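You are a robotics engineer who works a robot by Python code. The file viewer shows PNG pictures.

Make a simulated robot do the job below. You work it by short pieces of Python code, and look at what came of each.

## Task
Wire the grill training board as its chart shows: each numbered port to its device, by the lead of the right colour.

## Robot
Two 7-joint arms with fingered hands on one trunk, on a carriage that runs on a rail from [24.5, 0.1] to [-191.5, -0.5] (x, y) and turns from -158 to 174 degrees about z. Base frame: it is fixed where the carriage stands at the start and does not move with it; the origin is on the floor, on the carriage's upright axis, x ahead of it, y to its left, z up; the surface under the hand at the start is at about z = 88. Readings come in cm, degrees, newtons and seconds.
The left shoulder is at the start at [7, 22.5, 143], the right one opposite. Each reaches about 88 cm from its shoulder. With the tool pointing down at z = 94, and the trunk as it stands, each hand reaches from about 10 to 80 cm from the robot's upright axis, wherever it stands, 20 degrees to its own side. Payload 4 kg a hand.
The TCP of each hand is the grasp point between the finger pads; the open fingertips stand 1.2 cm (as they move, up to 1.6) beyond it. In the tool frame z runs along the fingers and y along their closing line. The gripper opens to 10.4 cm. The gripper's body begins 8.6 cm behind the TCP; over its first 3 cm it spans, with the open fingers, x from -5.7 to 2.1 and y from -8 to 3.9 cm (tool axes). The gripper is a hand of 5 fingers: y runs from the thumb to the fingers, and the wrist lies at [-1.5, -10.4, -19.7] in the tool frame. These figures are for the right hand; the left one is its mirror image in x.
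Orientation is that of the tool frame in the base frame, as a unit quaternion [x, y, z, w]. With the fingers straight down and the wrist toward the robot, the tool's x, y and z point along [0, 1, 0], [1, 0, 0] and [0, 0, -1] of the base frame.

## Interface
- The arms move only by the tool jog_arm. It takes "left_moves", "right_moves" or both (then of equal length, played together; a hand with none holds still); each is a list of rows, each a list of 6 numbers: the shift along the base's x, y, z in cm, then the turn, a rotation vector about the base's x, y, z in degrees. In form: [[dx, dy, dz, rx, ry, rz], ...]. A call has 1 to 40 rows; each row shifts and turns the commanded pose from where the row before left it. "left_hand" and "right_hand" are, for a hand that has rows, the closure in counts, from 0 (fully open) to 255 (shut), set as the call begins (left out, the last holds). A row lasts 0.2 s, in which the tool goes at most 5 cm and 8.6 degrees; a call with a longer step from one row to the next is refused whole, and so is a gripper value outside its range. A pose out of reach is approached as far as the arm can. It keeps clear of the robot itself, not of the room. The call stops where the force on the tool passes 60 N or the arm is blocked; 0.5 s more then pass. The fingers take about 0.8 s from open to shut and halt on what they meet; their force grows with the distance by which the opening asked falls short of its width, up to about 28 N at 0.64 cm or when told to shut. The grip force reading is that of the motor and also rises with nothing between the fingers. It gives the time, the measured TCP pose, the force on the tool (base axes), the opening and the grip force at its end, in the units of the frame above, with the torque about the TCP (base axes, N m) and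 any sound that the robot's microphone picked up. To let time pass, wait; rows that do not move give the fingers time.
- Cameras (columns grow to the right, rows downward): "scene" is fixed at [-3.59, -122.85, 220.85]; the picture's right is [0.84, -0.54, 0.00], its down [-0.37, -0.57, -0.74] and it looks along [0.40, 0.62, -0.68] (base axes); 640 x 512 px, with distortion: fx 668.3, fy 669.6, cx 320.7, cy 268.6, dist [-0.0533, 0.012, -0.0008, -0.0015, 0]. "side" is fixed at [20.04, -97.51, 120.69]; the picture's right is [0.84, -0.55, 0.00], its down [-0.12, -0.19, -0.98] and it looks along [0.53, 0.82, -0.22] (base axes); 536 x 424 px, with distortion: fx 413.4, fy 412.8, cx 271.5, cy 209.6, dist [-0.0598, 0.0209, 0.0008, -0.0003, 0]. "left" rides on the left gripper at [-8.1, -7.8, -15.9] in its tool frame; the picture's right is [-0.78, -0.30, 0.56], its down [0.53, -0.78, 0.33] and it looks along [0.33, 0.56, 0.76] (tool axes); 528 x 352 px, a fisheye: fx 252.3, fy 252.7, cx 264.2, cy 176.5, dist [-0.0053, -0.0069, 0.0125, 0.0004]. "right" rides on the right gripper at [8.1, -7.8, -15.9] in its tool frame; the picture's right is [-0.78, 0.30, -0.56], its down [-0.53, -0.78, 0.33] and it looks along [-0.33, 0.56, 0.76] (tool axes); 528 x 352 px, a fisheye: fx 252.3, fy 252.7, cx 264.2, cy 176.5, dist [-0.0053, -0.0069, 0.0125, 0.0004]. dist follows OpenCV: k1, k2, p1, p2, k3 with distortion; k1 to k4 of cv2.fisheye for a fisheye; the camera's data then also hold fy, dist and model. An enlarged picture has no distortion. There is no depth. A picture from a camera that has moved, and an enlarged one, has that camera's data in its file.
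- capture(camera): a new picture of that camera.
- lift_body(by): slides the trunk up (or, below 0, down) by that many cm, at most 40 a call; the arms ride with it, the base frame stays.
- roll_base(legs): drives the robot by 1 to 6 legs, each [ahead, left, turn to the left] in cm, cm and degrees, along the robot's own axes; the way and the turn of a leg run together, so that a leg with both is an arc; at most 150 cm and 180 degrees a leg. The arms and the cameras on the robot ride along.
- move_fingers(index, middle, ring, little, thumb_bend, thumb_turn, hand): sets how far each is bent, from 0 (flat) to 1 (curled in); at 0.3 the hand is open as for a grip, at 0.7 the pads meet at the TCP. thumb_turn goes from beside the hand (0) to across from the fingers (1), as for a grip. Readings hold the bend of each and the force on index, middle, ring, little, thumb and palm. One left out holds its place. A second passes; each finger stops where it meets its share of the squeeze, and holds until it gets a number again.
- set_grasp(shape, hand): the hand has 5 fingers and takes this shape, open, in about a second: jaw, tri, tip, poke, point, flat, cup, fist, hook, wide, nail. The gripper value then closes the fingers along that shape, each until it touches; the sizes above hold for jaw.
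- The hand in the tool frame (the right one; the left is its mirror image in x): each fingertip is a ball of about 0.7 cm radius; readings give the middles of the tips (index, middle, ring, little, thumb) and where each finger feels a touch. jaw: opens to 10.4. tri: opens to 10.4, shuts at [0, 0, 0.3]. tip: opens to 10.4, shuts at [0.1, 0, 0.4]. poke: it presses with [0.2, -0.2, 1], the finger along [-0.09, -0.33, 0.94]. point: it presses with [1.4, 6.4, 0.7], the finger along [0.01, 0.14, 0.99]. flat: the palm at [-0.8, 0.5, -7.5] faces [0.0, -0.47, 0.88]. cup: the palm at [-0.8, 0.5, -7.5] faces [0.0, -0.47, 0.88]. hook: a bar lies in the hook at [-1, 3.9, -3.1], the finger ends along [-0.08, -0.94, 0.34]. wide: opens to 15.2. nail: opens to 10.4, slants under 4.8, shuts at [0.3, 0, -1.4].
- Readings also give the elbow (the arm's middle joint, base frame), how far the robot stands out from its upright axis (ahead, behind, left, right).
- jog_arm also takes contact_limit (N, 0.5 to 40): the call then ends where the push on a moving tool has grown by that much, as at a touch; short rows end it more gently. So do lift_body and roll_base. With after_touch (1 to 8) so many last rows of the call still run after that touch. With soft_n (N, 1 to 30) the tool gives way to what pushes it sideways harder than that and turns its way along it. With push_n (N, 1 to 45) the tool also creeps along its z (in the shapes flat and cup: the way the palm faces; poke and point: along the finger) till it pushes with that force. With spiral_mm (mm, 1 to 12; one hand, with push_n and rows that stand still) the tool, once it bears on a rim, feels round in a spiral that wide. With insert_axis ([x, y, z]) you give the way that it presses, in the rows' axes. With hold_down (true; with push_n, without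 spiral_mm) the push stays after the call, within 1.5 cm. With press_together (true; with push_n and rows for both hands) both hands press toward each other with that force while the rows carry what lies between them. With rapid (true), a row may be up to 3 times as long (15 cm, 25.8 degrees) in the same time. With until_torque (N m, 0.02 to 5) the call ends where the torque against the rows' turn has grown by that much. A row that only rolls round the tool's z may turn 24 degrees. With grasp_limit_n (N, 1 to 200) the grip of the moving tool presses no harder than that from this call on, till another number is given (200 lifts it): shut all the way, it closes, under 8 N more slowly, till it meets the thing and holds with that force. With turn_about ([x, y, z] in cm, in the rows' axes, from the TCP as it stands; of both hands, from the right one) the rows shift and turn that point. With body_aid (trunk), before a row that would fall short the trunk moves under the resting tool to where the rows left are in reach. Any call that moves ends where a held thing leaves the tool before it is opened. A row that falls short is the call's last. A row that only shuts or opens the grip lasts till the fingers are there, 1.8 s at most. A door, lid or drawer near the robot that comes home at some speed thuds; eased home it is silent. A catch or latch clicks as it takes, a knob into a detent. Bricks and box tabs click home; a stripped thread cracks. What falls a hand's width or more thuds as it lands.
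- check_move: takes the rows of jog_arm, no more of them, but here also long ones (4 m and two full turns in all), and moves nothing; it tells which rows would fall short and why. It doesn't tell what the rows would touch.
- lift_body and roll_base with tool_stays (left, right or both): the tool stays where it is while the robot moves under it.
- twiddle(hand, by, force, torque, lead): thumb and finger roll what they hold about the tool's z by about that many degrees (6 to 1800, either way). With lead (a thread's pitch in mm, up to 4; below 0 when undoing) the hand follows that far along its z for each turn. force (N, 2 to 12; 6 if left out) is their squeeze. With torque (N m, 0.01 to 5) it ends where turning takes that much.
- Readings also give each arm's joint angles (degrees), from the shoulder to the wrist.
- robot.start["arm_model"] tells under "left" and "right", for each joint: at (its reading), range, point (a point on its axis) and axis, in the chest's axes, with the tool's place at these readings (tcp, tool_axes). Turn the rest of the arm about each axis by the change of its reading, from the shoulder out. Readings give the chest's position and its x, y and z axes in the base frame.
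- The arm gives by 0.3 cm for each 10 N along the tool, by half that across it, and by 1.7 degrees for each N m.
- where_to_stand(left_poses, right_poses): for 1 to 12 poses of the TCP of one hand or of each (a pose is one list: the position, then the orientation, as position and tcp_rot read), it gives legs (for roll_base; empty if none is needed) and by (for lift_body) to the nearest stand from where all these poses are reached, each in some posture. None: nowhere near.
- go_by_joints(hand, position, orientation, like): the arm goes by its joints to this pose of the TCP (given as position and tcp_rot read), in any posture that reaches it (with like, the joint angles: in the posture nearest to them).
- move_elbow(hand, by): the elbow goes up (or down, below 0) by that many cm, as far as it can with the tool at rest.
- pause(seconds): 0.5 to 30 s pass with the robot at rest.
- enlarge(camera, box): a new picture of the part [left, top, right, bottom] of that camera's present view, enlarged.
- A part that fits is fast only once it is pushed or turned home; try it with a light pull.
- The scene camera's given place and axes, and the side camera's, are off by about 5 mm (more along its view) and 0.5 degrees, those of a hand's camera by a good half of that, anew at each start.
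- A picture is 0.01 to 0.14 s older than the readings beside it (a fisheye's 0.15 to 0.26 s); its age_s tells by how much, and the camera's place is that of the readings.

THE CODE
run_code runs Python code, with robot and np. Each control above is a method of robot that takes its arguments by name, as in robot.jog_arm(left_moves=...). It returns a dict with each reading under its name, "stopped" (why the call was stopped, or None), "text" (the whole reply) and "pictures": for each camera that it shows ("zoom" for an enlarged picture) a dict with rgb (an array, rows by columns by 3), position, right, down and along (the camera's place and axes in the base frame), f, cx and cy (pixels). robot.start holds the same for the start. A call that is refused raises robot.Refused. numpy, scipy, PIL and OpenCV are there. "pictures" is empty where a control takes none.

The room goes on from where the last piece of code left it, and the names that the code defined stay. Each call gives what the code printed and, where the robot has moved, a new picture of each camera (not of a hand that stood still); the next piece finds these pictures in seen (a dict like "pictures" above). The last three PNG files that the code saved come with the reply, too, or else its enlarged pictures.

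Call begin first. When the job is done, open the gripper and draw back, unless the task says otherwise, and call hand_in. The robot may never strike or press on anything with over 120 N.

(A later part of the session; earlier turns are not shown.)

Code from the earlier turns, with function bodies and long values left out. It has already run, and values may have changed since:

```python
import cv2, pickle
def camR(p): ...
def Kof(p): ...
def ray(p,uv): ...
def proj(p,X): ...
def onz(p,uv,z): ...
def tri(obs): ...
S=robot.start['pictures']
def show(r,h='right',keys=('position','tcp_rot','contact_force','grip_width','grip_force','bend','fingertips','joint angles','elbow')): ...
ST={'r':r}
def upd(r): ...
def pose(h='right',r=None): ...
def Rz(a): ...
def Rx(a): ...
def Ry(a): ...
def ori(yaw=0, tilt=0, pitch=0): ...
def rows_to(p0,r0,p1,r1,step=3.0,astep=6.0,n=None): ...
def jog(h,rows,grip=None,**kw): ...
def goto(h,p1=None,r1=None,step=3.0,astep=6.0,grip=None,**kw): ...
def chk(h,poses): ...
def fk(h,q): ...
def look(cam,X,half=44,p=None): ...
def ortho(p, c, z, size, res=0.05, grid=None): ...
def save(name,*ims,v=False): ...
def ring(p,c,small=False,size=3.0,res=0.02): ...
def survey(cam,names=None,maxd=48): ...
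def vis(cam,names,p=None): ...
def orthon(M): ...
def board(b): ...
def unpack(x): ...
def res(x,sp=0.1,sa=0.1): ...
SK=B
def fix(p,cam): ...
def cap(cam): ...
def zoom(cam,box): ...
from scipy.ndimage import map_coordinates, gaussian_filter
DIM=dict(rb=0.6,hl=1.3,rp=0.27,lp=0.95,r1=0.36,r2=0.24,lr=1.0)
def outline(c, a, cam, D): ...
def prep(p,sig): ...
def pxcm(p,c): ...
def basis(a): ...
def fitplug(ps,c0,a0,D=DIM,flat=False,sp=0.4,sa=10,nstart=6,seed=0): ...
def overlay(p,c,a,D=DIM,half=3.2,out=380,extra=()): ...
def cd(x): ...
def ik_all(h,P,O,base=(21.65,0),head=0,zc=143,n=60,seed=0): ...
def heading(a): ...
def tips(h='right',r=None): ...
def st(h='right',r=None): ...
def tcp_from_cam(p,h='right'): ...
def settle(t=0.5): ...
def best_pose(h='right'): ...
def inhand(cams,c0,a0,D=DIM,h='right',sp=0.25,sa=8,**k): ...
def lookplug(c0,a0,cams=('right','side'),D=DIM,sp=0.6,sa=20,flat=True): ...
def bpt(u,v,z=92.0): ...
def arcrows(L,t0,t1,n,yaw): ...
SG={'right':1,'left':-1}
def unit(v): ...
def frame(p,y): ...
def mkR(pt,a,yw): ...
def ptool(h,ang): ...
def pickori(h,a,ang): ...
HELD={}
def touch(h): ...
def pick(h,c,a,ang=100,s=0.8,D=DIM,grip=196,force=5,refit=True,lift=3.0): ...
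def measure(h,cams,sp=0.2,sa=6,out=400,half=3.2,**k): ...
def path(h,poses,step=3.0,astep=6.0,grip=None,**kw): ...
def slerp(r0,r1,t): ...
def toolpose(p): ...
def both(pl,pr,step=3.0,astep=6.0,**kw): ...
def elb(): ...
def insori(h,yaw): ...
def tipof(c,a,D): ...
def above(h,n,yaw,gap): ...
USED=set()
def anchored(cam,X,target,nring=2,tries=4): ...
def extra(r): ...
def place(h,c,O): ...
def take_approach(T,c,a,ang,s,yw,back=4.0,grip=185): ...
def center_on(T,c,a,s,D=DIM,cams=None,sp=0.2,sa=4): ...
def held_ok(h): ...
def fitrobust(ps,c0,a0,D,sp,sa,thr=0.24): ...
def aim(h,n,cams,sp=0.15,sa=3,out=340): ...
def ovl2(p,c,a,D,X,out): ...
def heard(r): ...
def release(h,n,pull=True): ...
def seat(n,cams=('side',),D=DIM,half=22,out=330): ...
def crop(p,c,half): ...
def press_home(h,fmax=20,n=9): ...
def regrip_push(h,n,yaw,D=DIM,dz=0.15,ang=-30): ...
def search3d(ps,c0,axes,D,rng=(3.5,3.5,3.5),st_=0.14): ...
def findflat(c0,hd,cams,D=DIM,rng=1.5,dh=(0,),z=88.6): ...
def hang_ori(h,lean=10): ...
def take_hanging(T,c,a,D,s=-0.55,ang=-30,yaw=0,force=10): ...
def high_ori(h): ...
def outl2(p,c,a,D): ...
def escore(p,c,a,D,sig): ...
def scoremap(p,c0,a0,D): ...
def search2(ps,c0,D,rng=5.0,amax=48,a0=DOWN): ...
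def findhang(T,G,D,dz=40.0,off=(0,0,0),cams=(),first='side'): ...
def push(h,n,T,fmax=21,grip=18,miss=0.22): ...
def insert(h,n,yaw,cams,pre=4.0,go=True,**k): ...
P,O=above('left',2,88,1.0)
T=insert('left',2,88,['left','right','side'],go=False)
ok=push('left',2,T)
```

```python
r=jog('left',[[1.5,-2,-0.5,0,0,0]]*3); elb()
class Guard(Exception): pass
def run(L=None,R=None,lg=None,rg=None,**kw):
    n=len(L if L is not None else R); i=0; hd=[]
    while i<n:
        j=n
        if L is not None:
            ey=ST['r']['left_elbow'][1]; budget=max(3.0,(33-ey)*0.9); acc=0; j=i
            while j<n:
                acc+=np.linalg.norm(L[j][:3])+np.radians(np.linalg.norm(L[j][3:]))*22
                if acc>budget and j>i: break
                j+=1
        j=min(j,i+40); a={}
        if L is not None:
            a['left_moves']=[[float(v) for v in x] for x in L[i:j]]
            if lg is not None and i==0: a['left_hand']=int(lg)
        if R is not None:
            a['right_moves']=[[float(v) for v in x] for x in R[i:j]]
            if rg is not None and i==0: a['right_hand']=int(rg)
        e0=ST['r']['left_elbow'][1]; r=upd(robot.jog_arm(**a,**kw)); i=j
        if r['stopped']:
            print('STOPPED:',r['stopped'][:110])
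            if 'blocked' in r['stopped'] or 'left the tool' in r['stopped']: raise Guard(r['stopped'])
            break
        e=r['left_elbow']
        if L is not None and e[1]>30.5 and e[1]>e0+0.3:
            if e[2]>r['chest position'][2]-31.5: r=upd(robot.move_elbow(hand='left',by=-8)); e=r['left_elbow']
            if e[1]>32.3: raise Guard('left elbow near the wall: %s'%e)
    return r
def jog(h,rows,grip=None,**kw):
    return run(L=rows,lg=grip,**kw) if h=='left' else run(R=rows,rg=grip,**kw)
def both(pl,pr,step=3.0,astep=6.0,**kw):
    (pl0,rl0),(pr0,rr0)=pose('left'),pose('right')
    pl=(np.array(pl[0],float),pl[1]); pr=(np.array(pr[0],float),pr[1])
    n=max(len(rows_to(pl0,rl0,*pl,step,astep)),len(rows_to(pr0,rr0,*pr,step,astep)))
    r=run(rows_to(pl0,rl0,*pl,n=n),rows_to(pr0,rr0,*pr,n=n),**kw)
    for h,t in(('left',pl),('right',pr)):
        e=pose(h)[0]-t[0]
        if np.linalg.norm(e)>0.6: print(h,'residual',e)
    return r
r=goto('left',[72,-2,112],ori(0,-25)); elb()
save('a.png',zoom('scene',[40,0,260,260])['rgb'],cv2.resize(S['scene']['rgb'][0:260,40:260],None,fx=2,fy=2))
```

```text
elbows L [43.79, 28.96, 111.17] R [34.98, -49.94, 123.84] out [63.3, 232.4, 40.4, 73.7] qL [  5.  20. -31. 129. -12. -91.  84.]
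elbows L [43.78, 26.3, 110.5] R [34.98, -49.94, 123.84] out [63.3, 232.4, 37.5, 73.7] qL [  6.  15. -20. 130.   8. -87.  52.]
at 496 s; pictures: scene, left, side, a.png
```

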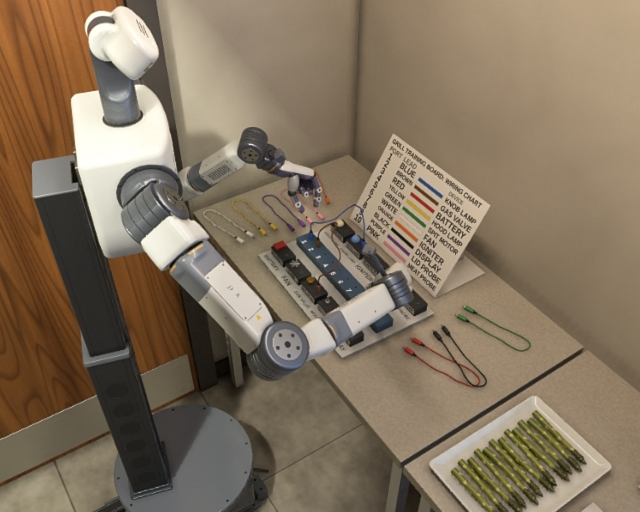

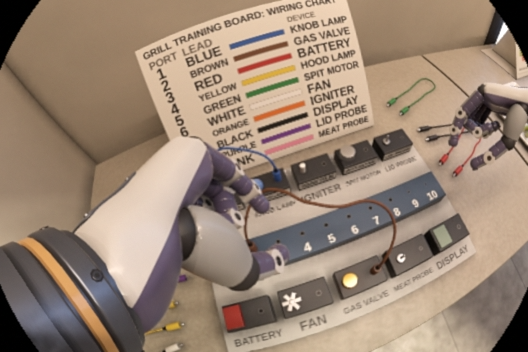

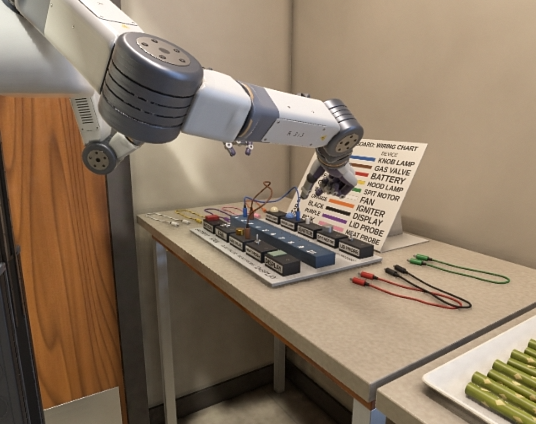

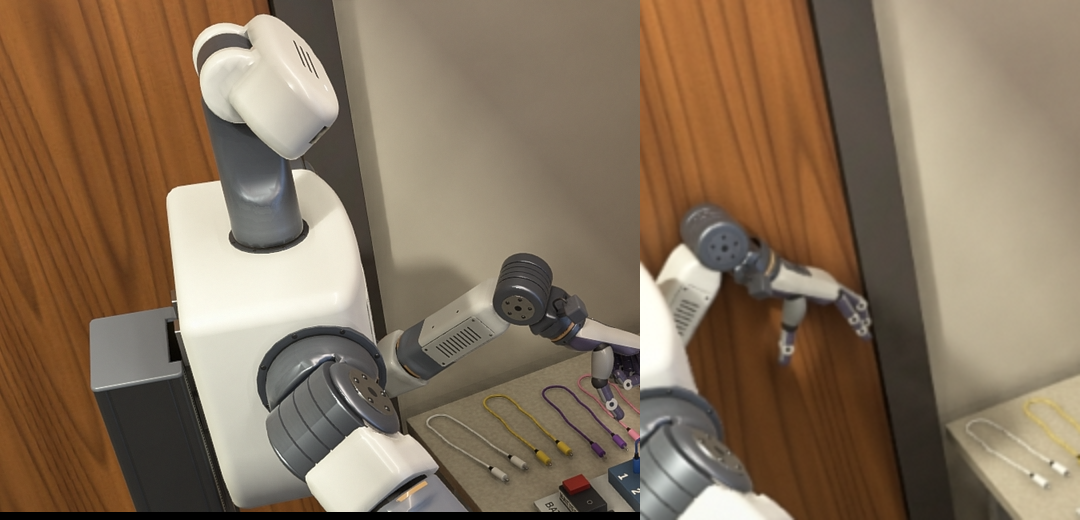

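```python
def cmask(im,col):
    hsv=cv2.cvtColor(im,cv2.COLOR_RGB2HSV).astype(int); H,Sa,V=hsv[...,0]*2,hsv[...,1],hsv[...,2]
    m={'blue':(H>205)&(H<235)&(Sa>125)&(V>60),'brown':(H>8)&(H<28)&(Sa>115)&(V<170)&(V>35),'red':((H>350)|(H<8))&(Sa>140)&(V>60),'yellow':(H>42)&(H<60)&(Sa>150)&(V>90),
       'green':(H>100)&(H<150)&(Sa>110),'orange':(H>14)&(H<30)&(Sa>175)&(V>110),'purple':(H>262)&(H<300)&(Sa>100),'pink':(H>325)&(H<356)&(Sa>70)&(Sa<150)&(V>110),
       'white':(Sa<45)&(V>175),'black':(V<38)}[col]
    return m.astype(np.uint8)
def carve(ps,col,lo=(58,-36,92.5),hi=(100,22,114),st_=0.3,dil=0.3,need=None):
    g=np.stack(np.meshgrid(*[np.arange(l,h_,st_) for l,h_ in zip(lo,hi)],indexing='ij'),-1).reshape(-1,3)
    for p in ps:
        m=cmask(p['rgb'],col); k=max(1,int(dil*pxcm(p,(np.array(lo)+hi)/2))); m=cv2.dilate(m,np.ones((2*k+1,2*k+1),np.uint8))
        if len(g)<2: break
        uv=proj(p,g); g=g[map_coordinates(m,[uv[:,1],uv[:,0]],order=0,cval=0)>0]
    return g
def topmap(sets,res=0.06):
    W,H=int(62/res),int(44/res); im=np.full((H,W,3),40,np.uint8); px=lambda X:(int((24-X[1])/res),int((101-X[0])/res))
    for n,X in SK.items(): cv2.circle(im,px(X),6,(255,255,255) if n not in USED else (120,120,120),1 if n not in USED else -1); cv2.putText(im,str(n),(px(X)[0]+7,px(X)[1]+14),0,0.4,(200,200,200),1)
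    for x in range(60,101,10): cv2.putText(im,str(x),(0,px((x,0))[1]),0,0.4,(255,255,0),1)
    for y in range(-30,21,10): cv2.putText(im,str(y),(px((0,y))[0],10),0,0.4,(255,255,0),1)
    for g in sets:
        for X in g[np.argsort(g[:,2])]:
            cv2.circle(im,px(X),2,tuple(int(v) for v in cv2.applyColorMap(np.uint8([[np.clip((X[2]-92)*16,0,255)]]),cv2.COLORMAP_JET)[0,0][::-1]),-1)
    for i,z in enumerate(range(92,109,2)): cv2.putText(im,str(z),(W-32,20+14*i),0,0.4,tuple(int(v) for v in cv2.applyColorMap(np.uint8([[min(255,(z-92)*16)]]),cv2.COLORMAP_JET)[0,0][::-1]),1)
    return im
r=goto('left',[72,8,112],ori(0,-25)); r=settle(); elb()
C0=np.array([79,-3,99.]); ps=[look('side',C0,65),look('scene',C0,70),look('right',C0,100)]
gb=carve(ps,'brown'); gl=carve(ps,'blue'); print(len(gb),len(gl))
save('a.png',cv2.resize(topmap([gb,gl]),None,fx=.8,fy=.8,interpolation=cv2.INTER_AREA))
```

```text
elbows L [38.53, 27.77, 109.67] R [34.98, -49.94, 123.84] out [63.3, 232.4, 36.7, 73.7] qL [ -4.  14.   3. 136.  21. -87.  35.]
5636 2143
at 500 s; pictures: scene, left, side, a.png
```

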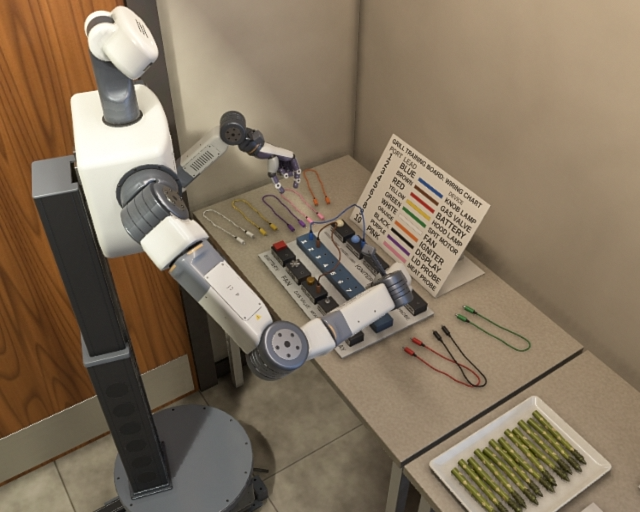

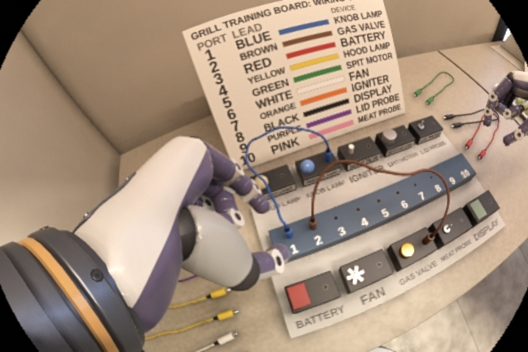

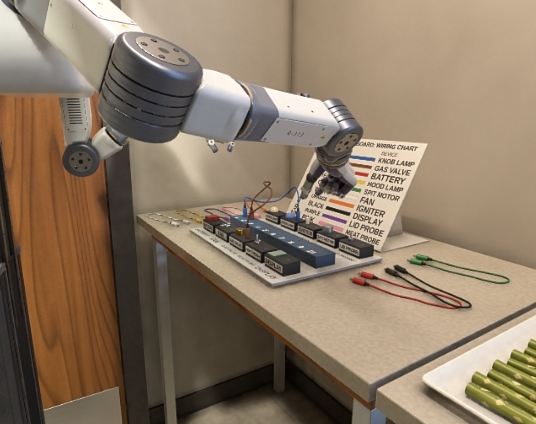

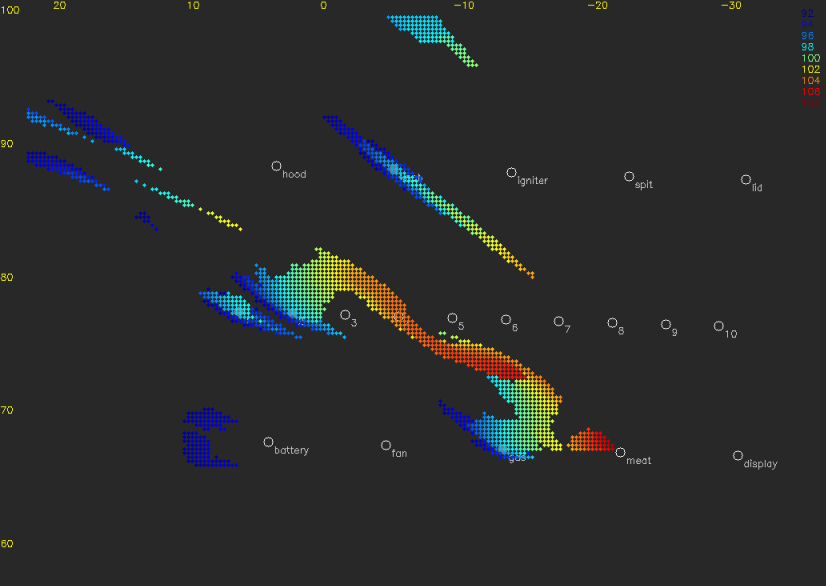

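```python
r=goto('left',[76,16,112],ori(0,-25)); elb()
O=ori(-25,10)
r=path('right',[([78,-20,113],O),([82,-11,111],O)],grip=240); r=goto('right',[81.5,-10,100],O,step=1.5,contact_limit=3)
for P in([72,-4.5,97.5],[66,-1,95.8],[61,1.5,94.5]):
    r=goto('right',P,O,step=1.0,contact_limit=3); print(r['right_contact_force'])
    if r['stopped']: break
r=settle(1); i1=look('scene',[70,-3,96],70)['rgb']; i0=look('side',[70,-3,96],60)['rgb']
r=goto('right',pose()[0]+[2,-2,14],O); r=goto('right',[70,-28,110],ori(0,20)); r=settle(1)
save('a.png',i0,look('side',[72,-3,96],60)['rgb'],look('scene',[72,-3,96],70)['rgb'])
```

```text
Traceback (most recent call last):
  File "code68", line 2, in <module>
    r=goto('left',[76,16,112],ori(0,-25)); elb()
  File "code5", line 28, in goto
    r=jog(h,rows[i:i+40],grip,**kw)
  File "code66", line 32, in jog
    return run(L=rows,lg=grip,**kw) if h=='left' else run(R=rows,rg=grip,**kw)
           ~~~^^^^^^^^^^^^^^^^^^^^^
  File "code66", line 29, in run
    if e[1]>32.3: raise Guard('left elbow near the wall: %s'%e)
                  ^^^^^^^^^^^^^^^^^^^^^^^^^^^^^^^^^^^^^^^^^^^^^
Guard: left elbow near the wall: [39.69, 32.46, 111.35]
at 503 s; pictures: scene, left, side
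```

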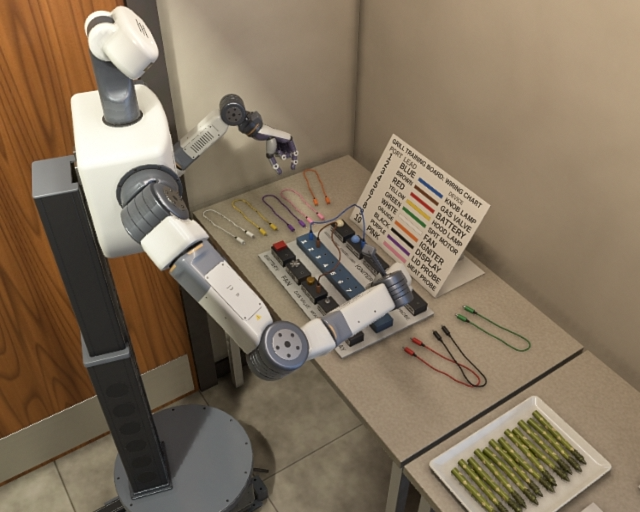

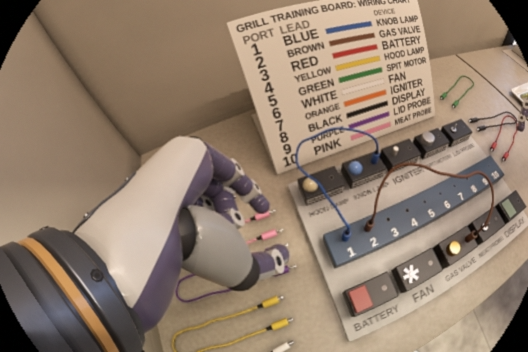

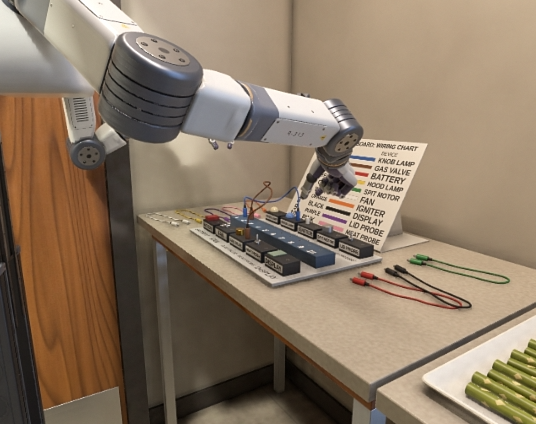

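```python
r=goto('left',[84,14,110],ori(0,-10)); elb()
O=ori(-15,15)
r=path('right',[([78,-20,113],O),([82,-11,111],O)],grip=240); r=goto('right',[81.5,-10,100],O,step=1.5,contact_limit=3)
for P in([72,-4.5,97.5],[66,-1,95.8],[61,1.5,94.5]):
    r=goto('right',P,O,step=1.0,contact_limit=3.5); print(r['right_contact_force'])
    if r['stopped']: break
r=settle(1); i1=look('left',[70,-3,96],80)['rgb']
r=goto('right',pose()[0]+[2,-2,14],O); r=goto('right',[70,-28,110],ori(0,20)); r=settle(1)
save('a.png',i1,look('side',[72,-3,96],60)['rgb'],look('scene',[72,-3,96],70)['rgb'])
```

```text
goto residual [-0.07 -0.33 -0.26] 0.5
elbows L [48.39, 30.23, 112.75] R [34.98, -49.94, 123.84] out [63.2, 232.4, 42.2, 73.7] qL [ 13.  23.  -2. 113.  18. -86.  28.]
[-0.5, 0.3, -0.7]
[1.0, -1.2, -0.5]
STOPPED: stopped in row 4 (right hand): the force on the tool changed by as much as was asked; the commanded pose now l
goto residual [ 3.07 -1.47  0.9 ] 0.4
[2.7, -0.4, -0.8]
at 530 s; pictures: scene, right, left, side, a.png
```

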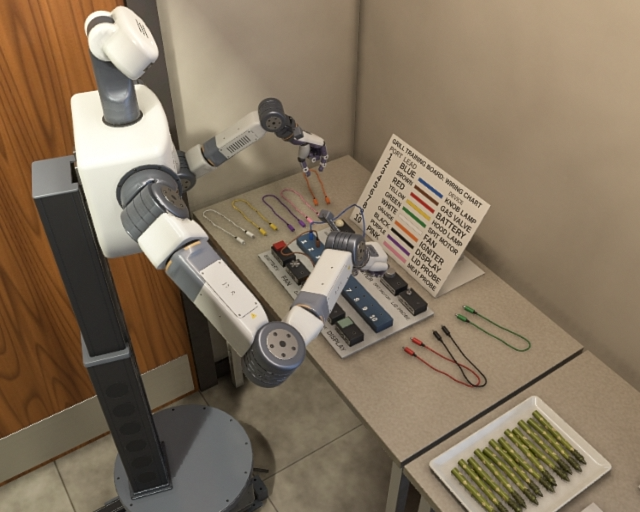

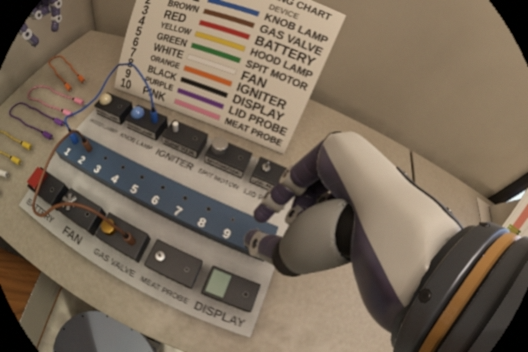

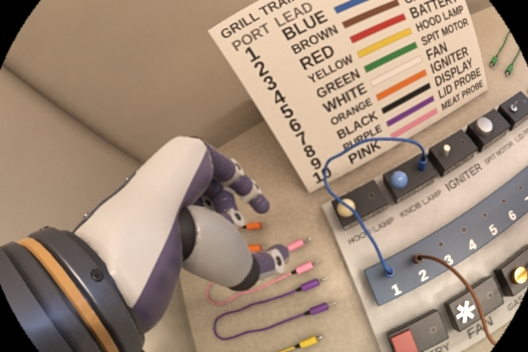

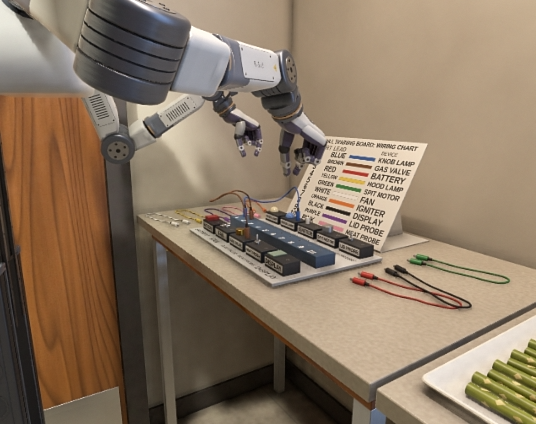

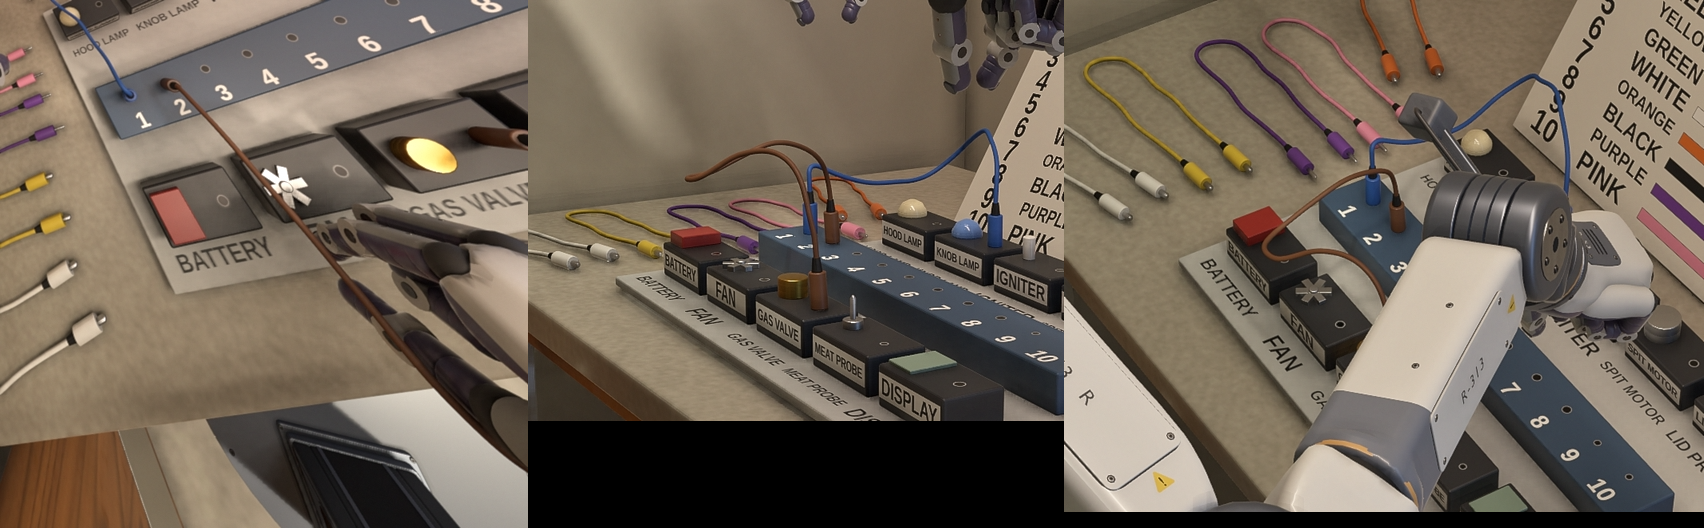

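```python
def table_pick(h,c0,hd,D=DIM,cams=None,ang=90,dh=(-8,0,8),rng=1.2,hover=8):
    a0=Rz(hd).apply([1,0,0]); O=pickori(h,a0,ang)
    r=goto(h,np.r_[c0[:2],88.6+hover]-O.apply([SG[h]*3,0,0]),O,grip=196); r=settle()
    c,a,t=findflat(c0,hd,cams or [h,'side'],D,rng=rng,dh=dh)
    ok=pick(h,c,a,ang,s=0.0,D=D,force=6,refit=False)
    if ok:
        c1,a1,t2=measure(h,[h],out=330,sp=0.12,sa=4); t=t+t2
    save('a.png',*t); return ok
r=upd(robot.move_elbow(hand='right',by=-12))
r=goto('right',[74,-42,104],ori(10,0),grip=196)
ok=table_pick('right',[76.93,-41.93],103)
if ok:
    P,R=pose(); r=goto('right',[64,-41,93.5],R,step=1.2); r=settle(); z=look('scene',[78,-50,88.5],75)
    save('b.png',z['rgb'])
```

```text
plug [ 76.898 -41.994  88.6  ] heading 103.2 score 0.54
STOPPED: stopped in row 6 (right hand): the force on the tool changed by as much as was asked; the commanded pose now l
right p [77.12, -41.95, 89.32] F [-1.1, -1.1, 0.0] w 2.35 gf 0.0 ff [0.4, 0.0, 0.1, 0.0, 0.1, 0.0] tips [-0.03  1.87  0.41] [-0.01 -1.95  0.31] q [ 28.  27. -29.  62.  52. -45. -26.]
right p [77.13, -41.96, 89.35] F [-0.02, 0.02, 0.75] w 0.7 gf 6.1 ff [5.1, 0.0, 0.0, 0.0, 5.2, 0.1] tips [0.22 1.14 0.38] [-0.03 -1.09  0.29] q [ 28.  27. -29.  62.  52. -45. -26.]
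[[0.03, 0.59, 0.5], None, None, None, [0.12, -0.6, 0.46]]
right p [76.97, -42.07, 92.06] F [-0.25, -0.07, -0.34] w 0.68 gf 5.9 ff [5.5, 0.0, 0.1, 0.0, 5.1, 0.0] tips [0.22 1.14 0.38] [ 0.11 -1.15  0.34] q [ 27.  29. -28.  68.  50. -48. -22.]
plug [ 76.835 -41.938  91.446] [-0.266  0.964 -0.   ] score 0.38 [0.38] in tool [ 0.128 -0.128  0.706] [ 0.999 -0.041 -0.002] angle 90.1
at 546 s; pictures: scene, right, side, a.png, b.png
```

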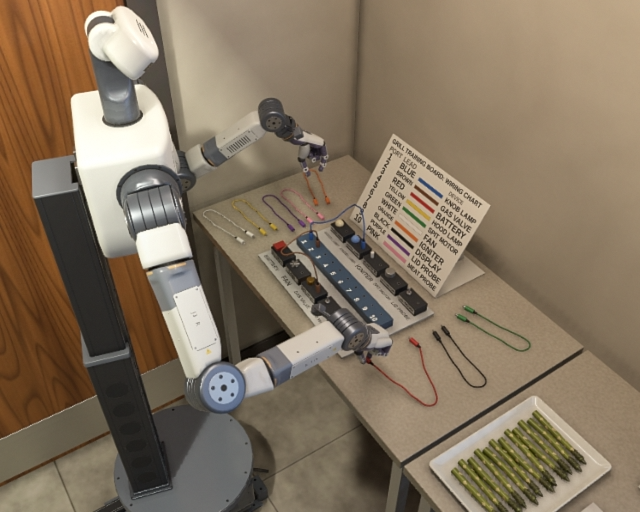

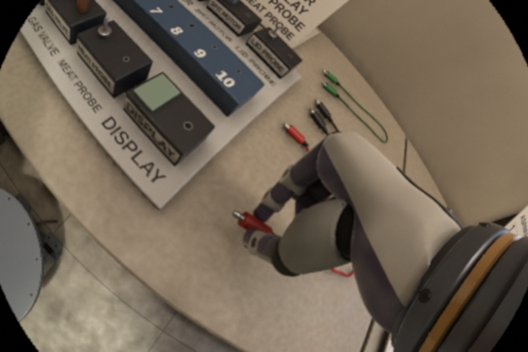

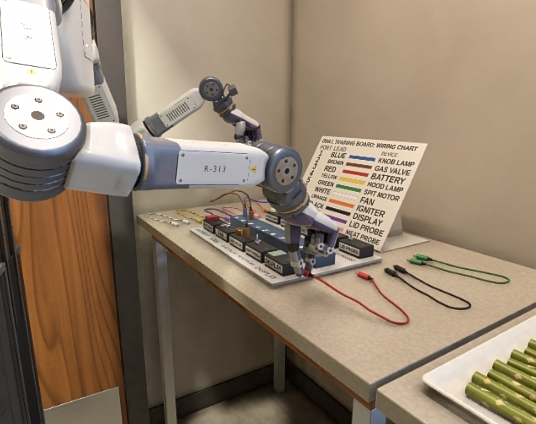

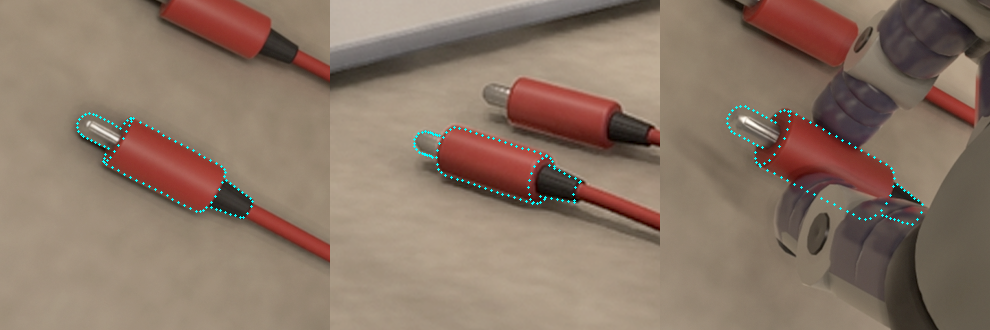

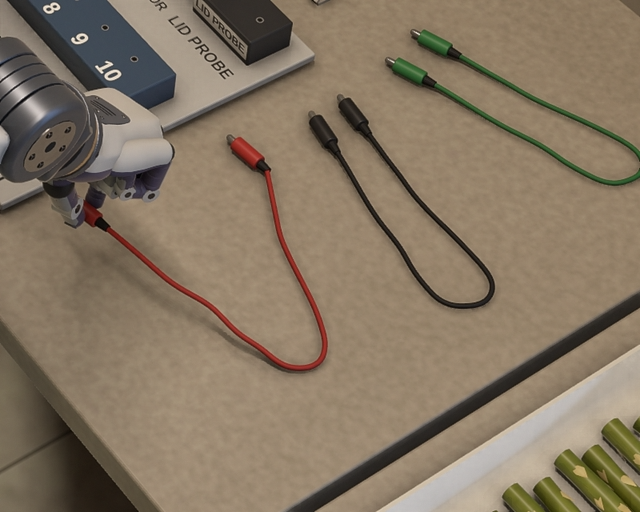

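```python
def lift_R(start,Sxy=(67,-24),zH=146):
    OH=hang_ori('right')
    r=path('right',[([start[0],start[1]-5,108],ori(0,25)),([start[0],start[1]-2,130],slerp(ori(0,25),OH,0.8)),([start[0],start[1]+2,zH],OH)],step=2.0,astep=5)
    r=path('right',[([Sxy[0],Sxy[1],zH],OH)],step=1.0); st(); return OH
r=path('left',[([76,4,110],ori(0,-20)),([68,-13,108],ori(0,-30))],grip=180); elb()
OH=lift_R((70,-43)); r=settle(2)
c,a,ok,t=findhang('left','right',DIM,dz=39.7,off=(-0.5,-0.5,0))
if ok:
    ok,t2=take_hanging('left',c,a,DIM); t=t+t2
save('a.png',*t); print(ok)
```

```text
elbows L [44.63, 24.01, 110.43] R [22.79, -46.23, 118.1] out [54.7, 232.4, 35.7, 73.7] qL [ 10.  12. -42. 122.  -5. -79.  72.]
right p [66.95, -23.96, 145.79] F [-0.1, 0.4, -0.6] w 0.57 gf 6.4 ff [4.4, 0.1, 0.0, 0.0, 4.6, 0.0] tips [0.1  1.   0.36] [ 0.04 -1.06  0.32] q [ 38.  42.  -7. 117. 100. -64.  64.]
search [ 67.366 -24.765 106.024] [ 0.004 -0.052 -0.999] 0.57 rel [  0.426  -0.795 -39.776]
hang [ 67.503 -24.587 105.992] [-0.004 -0.054 -0.999] [0.59, 0.23]
False
at 573 s; pictures: scene, right, left, side, a.png
```

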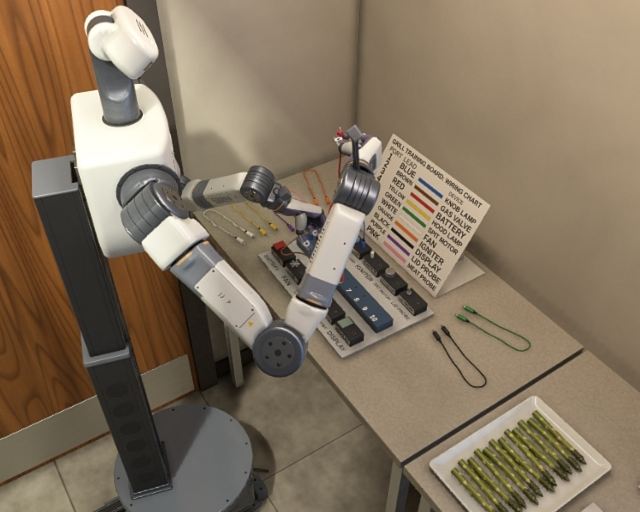

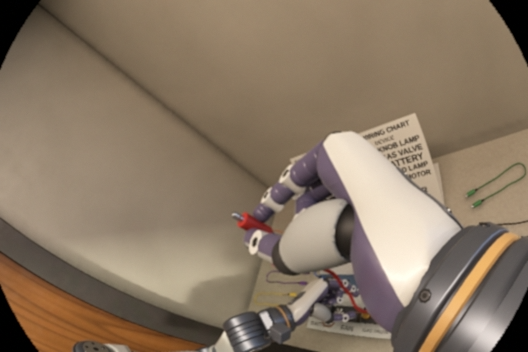

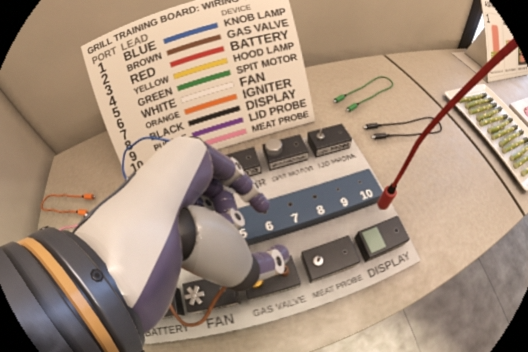

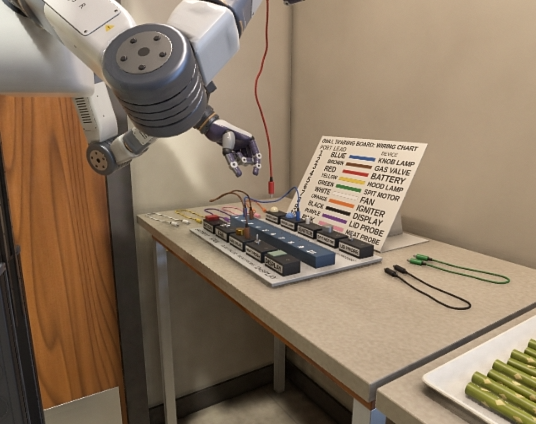

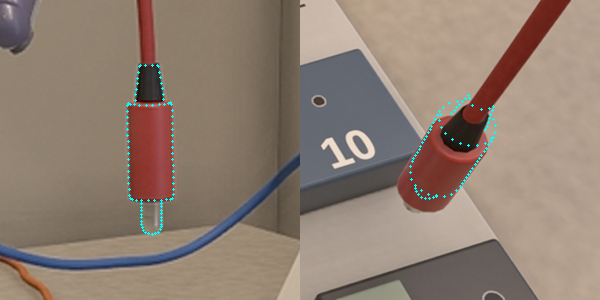

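```python
def refind(T,c,a,D,first='side'):
    ps=[look(first,c,45),look(T,c,44)]; c,a,s=fitplug(ps,c,a,D,sp=0.3,sa=4); sc=[round(float(escore(p,c,a,D,1.5)),2) for p in ps]; print('hang',c,a,sc)
    return c,a,min(sc)>0.36,[overlay(p,c,a,D,half=4,out=300) for p in ps]
def get_hanging(T,G,D,dz,off,**k):
    c,a,ok,t=findhang(T,G,D,dz=dz,off=off)
    if not ok: settle(3); c,a,ok,t=refind(T,c,a,D)
    if ok: ok,t2=take_hanging(T,c,a,D,**k); t=t+t2
    save('a.png',*t); ST['hang']=(c,a); return ok
def swap_R_to_L(OH):
    OL=high_ori('left')
    r=both(([69,-12,118],slerp(pose('left')[1],OL,0.5)),([67,-30,134],OH),step=2.5)
    r=both(([71,-12,132],OL),([67,-32,125],OH),step=2.5)
    r=both(([71,-17,142],OL),([66,-25,120],OH),step=2.0); elb(); st('left')
    r=jog('right',[[0]*6]*3,grip=175); HELD.pop('right')
    r=path('right',[([66,-30,119],OH),([66,-27,107],ori(0,30))],grip=180); r=upd(robot.move_elbow(hand='right',by=-8)); r=settle(4)
r=settle(2); c,a,ok,t=refind('left',c,a,DIM)
if ok: ok,t2=take_hanging('left',c,a,DIM)
if ok:
    swap_R_to_L(OH); ok=get_hanging('right','left',DIM,35,(-5.5,0,0)); print(ok)
    if ok: r=jog('left',[[0,0.5,-1.5,0,0,0]]*2)
```

```text
hang [ 67.236 -23.952 105.954] [-0.    -0.005 -1.   ] [0.58, 0.6]
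take err [ 0.123 -0.095  0.079] score 0.49
left p [67.3, -23.85, 106.97] F [-0.06, 0.06, 0.03] w 1.12 gf 9.7 ff [8.5, 0.1, 0.0, 0.0, 8.5, 0.1] tips [-0.04  0.92  0.29] [-0.05 -1.33  0.16] q [ 20.   1. -54. 106. -10. -78.  81.]
[[-0.14, 0.47, 0.3], None, None, None, [0.0, -0.66, 0.32]]
elbows L [70.35, 18.97, 139.06] R [24.63, -41.64, 114.22] out [53.5, 232.4, 37.6, 73.7] qL [ 82.  16. -59. 124.  40. -92.  -7.]
left p [71.09, -16.99, 141.85] F [-0.5, -0.7, 0.0] w 0.91 gf 10.5 ff [8.0, 0.0, 0.0, 0.0, 7.9, 0.1] tips [-0.09  0.99  0.45] [-0.09 -1.18  0.28] q [ 82.  16. -59. 124.  40. -92.  -7.]
search [ 64.296 -14.244 106.562] [-0.082 -0.277 -0.957] 0.58 rel [ -6.944   2.736 -35.258]
hang [ 64.252 -14.249 106.585] [-0.053 -0.232 -0.971] [0.66, 0.12]
hang [ 64.276 -14.767 106.45 ] [ 0.089 -0.273 -0.958] [0.17, 0.23]
False
at 612 s; pictures: scene, right, left, side, a.png
```

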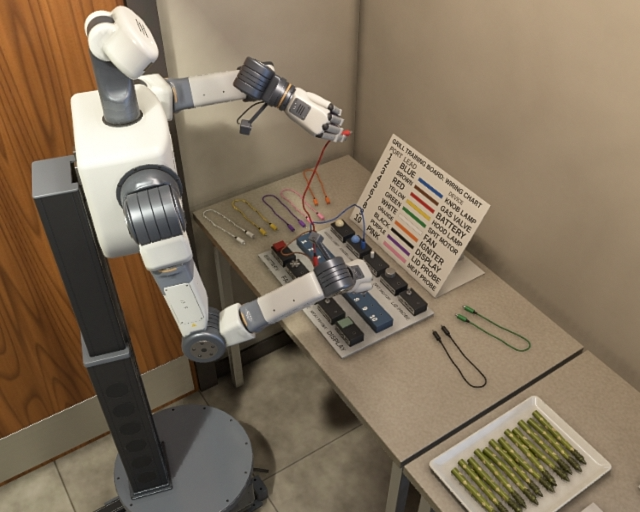

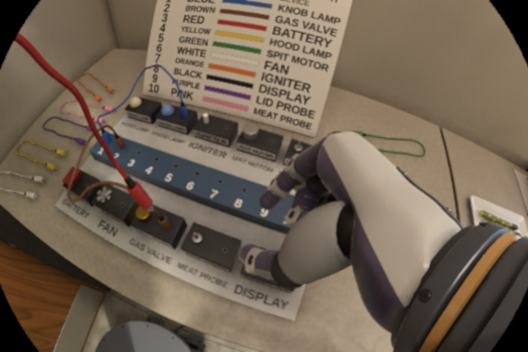

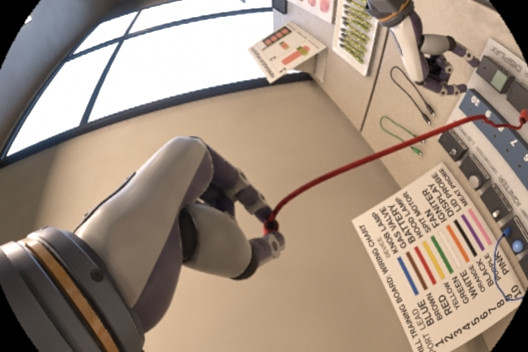

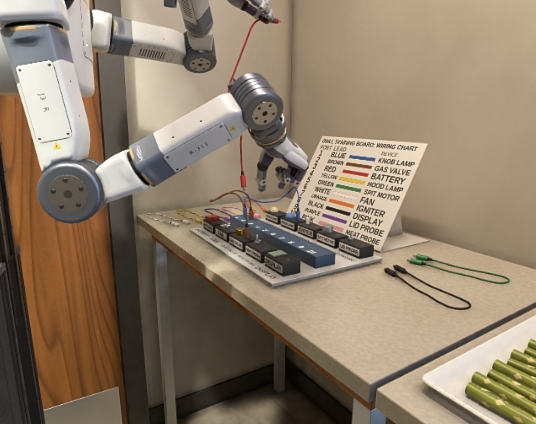

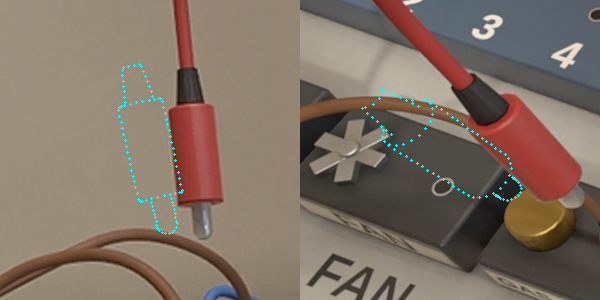

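```python
def wait_still(c0,maxn=7):
    p=cap('side'); u=proj(p,c0); box=[int(u[0])-30,int(u[1])-30,int(u[0])+30,int(u[1])+30]; g=lambda:cv2.GaussianBlur(zoom('side',box)['rgb'].astype(np.float32),(0,0),2)
    out=[]
    for i in range(maxn):
        settle(2.3); a_=g(); settle(0.5); b_=g(); b_*=a_.mean()/b_.mean(); d=int((np.abs(a_-b_).max(2)>14).sum()); out.append(d)
        if d<400: break
    print('still',out)
def get_hanging(T,G,D,dz,off,**k):
    wait_still(pose(G)[0]+[0,0,-dz]+np.array(off,float))
    c,a,ok,t=findhang(T,G,D,dz=dz,off=off)
    if not ok: settle(4); c,a,ok,t=findhang(T,G,D,dz=dz,off=off)
    if ok: ok,t2=take_hanging(T,c,a,D,**k); t=t+t2
    save('a.png',*t); ST['hang']=(c,a); return ok
ok=get_hanging('right','left',DIM,35,(-6,1,0)); print(ok)
if ok:
    r=both(([71,-8,128],insori('left',-50)),([70,-20,108],insori('right',-10)),step=2.5); r=upd(robot.move_elbow(hand='left',by=-20)); elb()
    r=both(([76,12,108],insori('left',-15)),([76,-12,104],insori('right',-15)),step=2.5); r=settle(); elb(); st('left'); st()
```

```text
still [0]
search [ 64.85  -16.293 106.479] [-0.074 -0.313 -0.947] 0.61 rel [ -6.39    0.687 -35.341]
hang [ 64.852 -16.305 106.481] [-0.066 -0.308 -0.949] [0.62, 0.64]
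take err [ 0.075 -0.458 -0.01 ] score 0.55
take err [-0.039 -0.096  0.112] score 0.56
right p [65.2, -16.63, 107.38] F [-0.18, 0.08, -0.02] w 0.74 gf 10.3 ff [9.3, 0.0, 0.1, 0.0, 9.3, 0.1] tips [0.17 1.12 0.4 ] [ 0.02 -0.95  0.34] q [ 10.  13. -28. 123.  16. -90.  27.]
[[0.04, 0.67, 0.44], None, None, None, [-0.03, -0.51, 0.28]]
True
elbows L [58.37, 18.63, 116.71] R [27.87, -31.8, 109.98] out [54.9, 232.4, 32.1, 73.7] qL [  36.    7.  -10.  117.   56. -108.   21.]
elbows L [39.52, 27.88, 109.66] R [34.07, -31.75, 111.19] out [57.5, 232.4, 41.8, 73.7] qL [ -2.  13.  17. 118.  46. -81.   6.]
left p [76.16, 12.25, 108.19] F [-0.22, 0.08, -0.14] w 0.9 gf 9.8 ff [7.8, 0.1, 0.1, 0.1, 7.8, 0.0] tips [-0.09  0.99  0.45] [-0.09 -1.18  0.28] q [ -2.  13.  17. 118.  46. -81.   6.]
right p [75.99, -11.82, 104.11] F [-0.29, -0.32, 0.56] w 0.58 gf 10.6 ff [9.2, 0.0, 0.0, 0.0, 9.2, 0.0] tips [0.17 1.12 0.4 ] [-0.07 -1.17  0.26] q [ 17.  12. -35. 103.  15. -62.  49.]
at 641 s; pictures: scene, right, left, side, a.png
```

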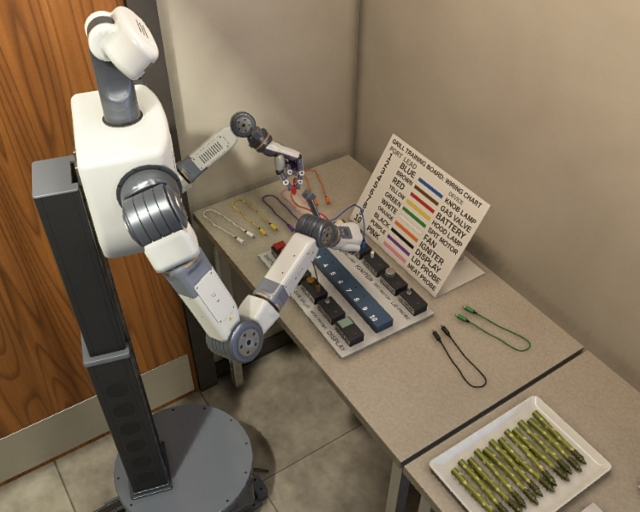

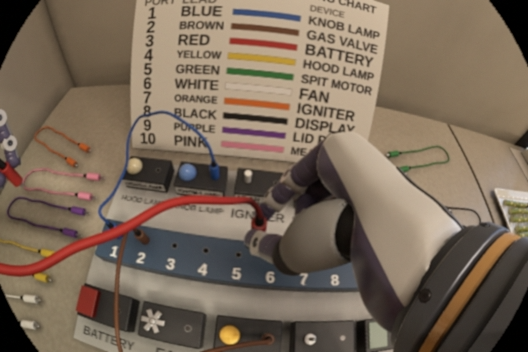

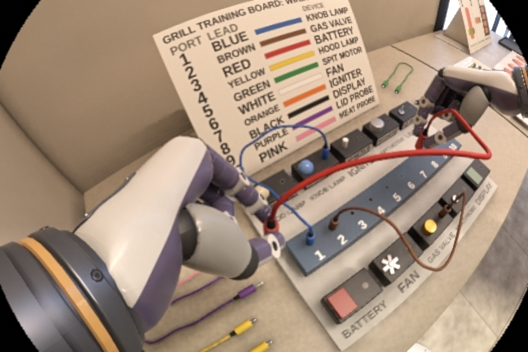

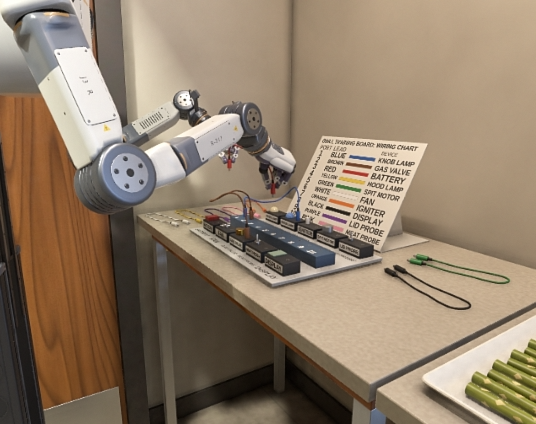

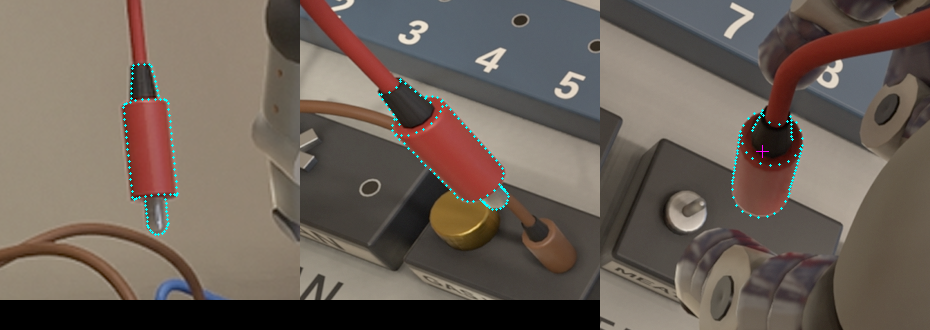

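```python
c,a,t=measure('right',['right','side'],sp=0.15,sa=4,out=300)
r=goto('left',[76,15,107],insori('left',-15))
ok=insert('right',3,-10,['right','left','side']); elb()
```

```text
plug [ 75.801 -11.685 103.148] [ 0.004 -0.03  -1.   ] score 0.47 [0.41, 0.55] in tool [-0.269 -0.244  0.861] [-0.525 -0.024  0.851] angle -31.7
tip-socket [0.036 0.108 0.969] axis [ 0.013  0.013 -1.   ] scores [0.38, 0.42, 0.59] anch [2, 1, 1]
-0.07:-0.2 0.12:1.6 0.29:3.7 0.44:5.7 0.49:6.8 0.56:8.2 0.69:9.8 1.02:10.1*snap 1.18:10.1 1.21:13.4(-1.9,-1.1) 1.23:15.2(-2.0,-0.4) 1.12:17.3 1.30:19.4(-1.9,-1.4)
pull [0.56, 0.32, -1.36] []
right p [76.42, -7.11, 98.84] F [0.1, -0.8, -0.1] w 1.99 gf 0.1 ff [0.0, 0.0, 0.0, 0.0, 0.0, 0.0] tips [0.01 1.64 0.4 ] [ 0.01 -1.88  0.27] q [ 21.  12. -46.  92.  17. -49.  54.]
seat 3 off [ 0.005 -0.013 -0.078] axis [-0.023 -0.047 -0.999] 0.67
elbows L [38.38, 29.38, 110.45] R [35.68, -32.47, 112.41] out [57.3, 232.4, 44.5, 73.7] qL [ -4.  15.  20. 116.  49. -80.   2.]
at 664 s; pictures: scene, right, left, side, a.png
```

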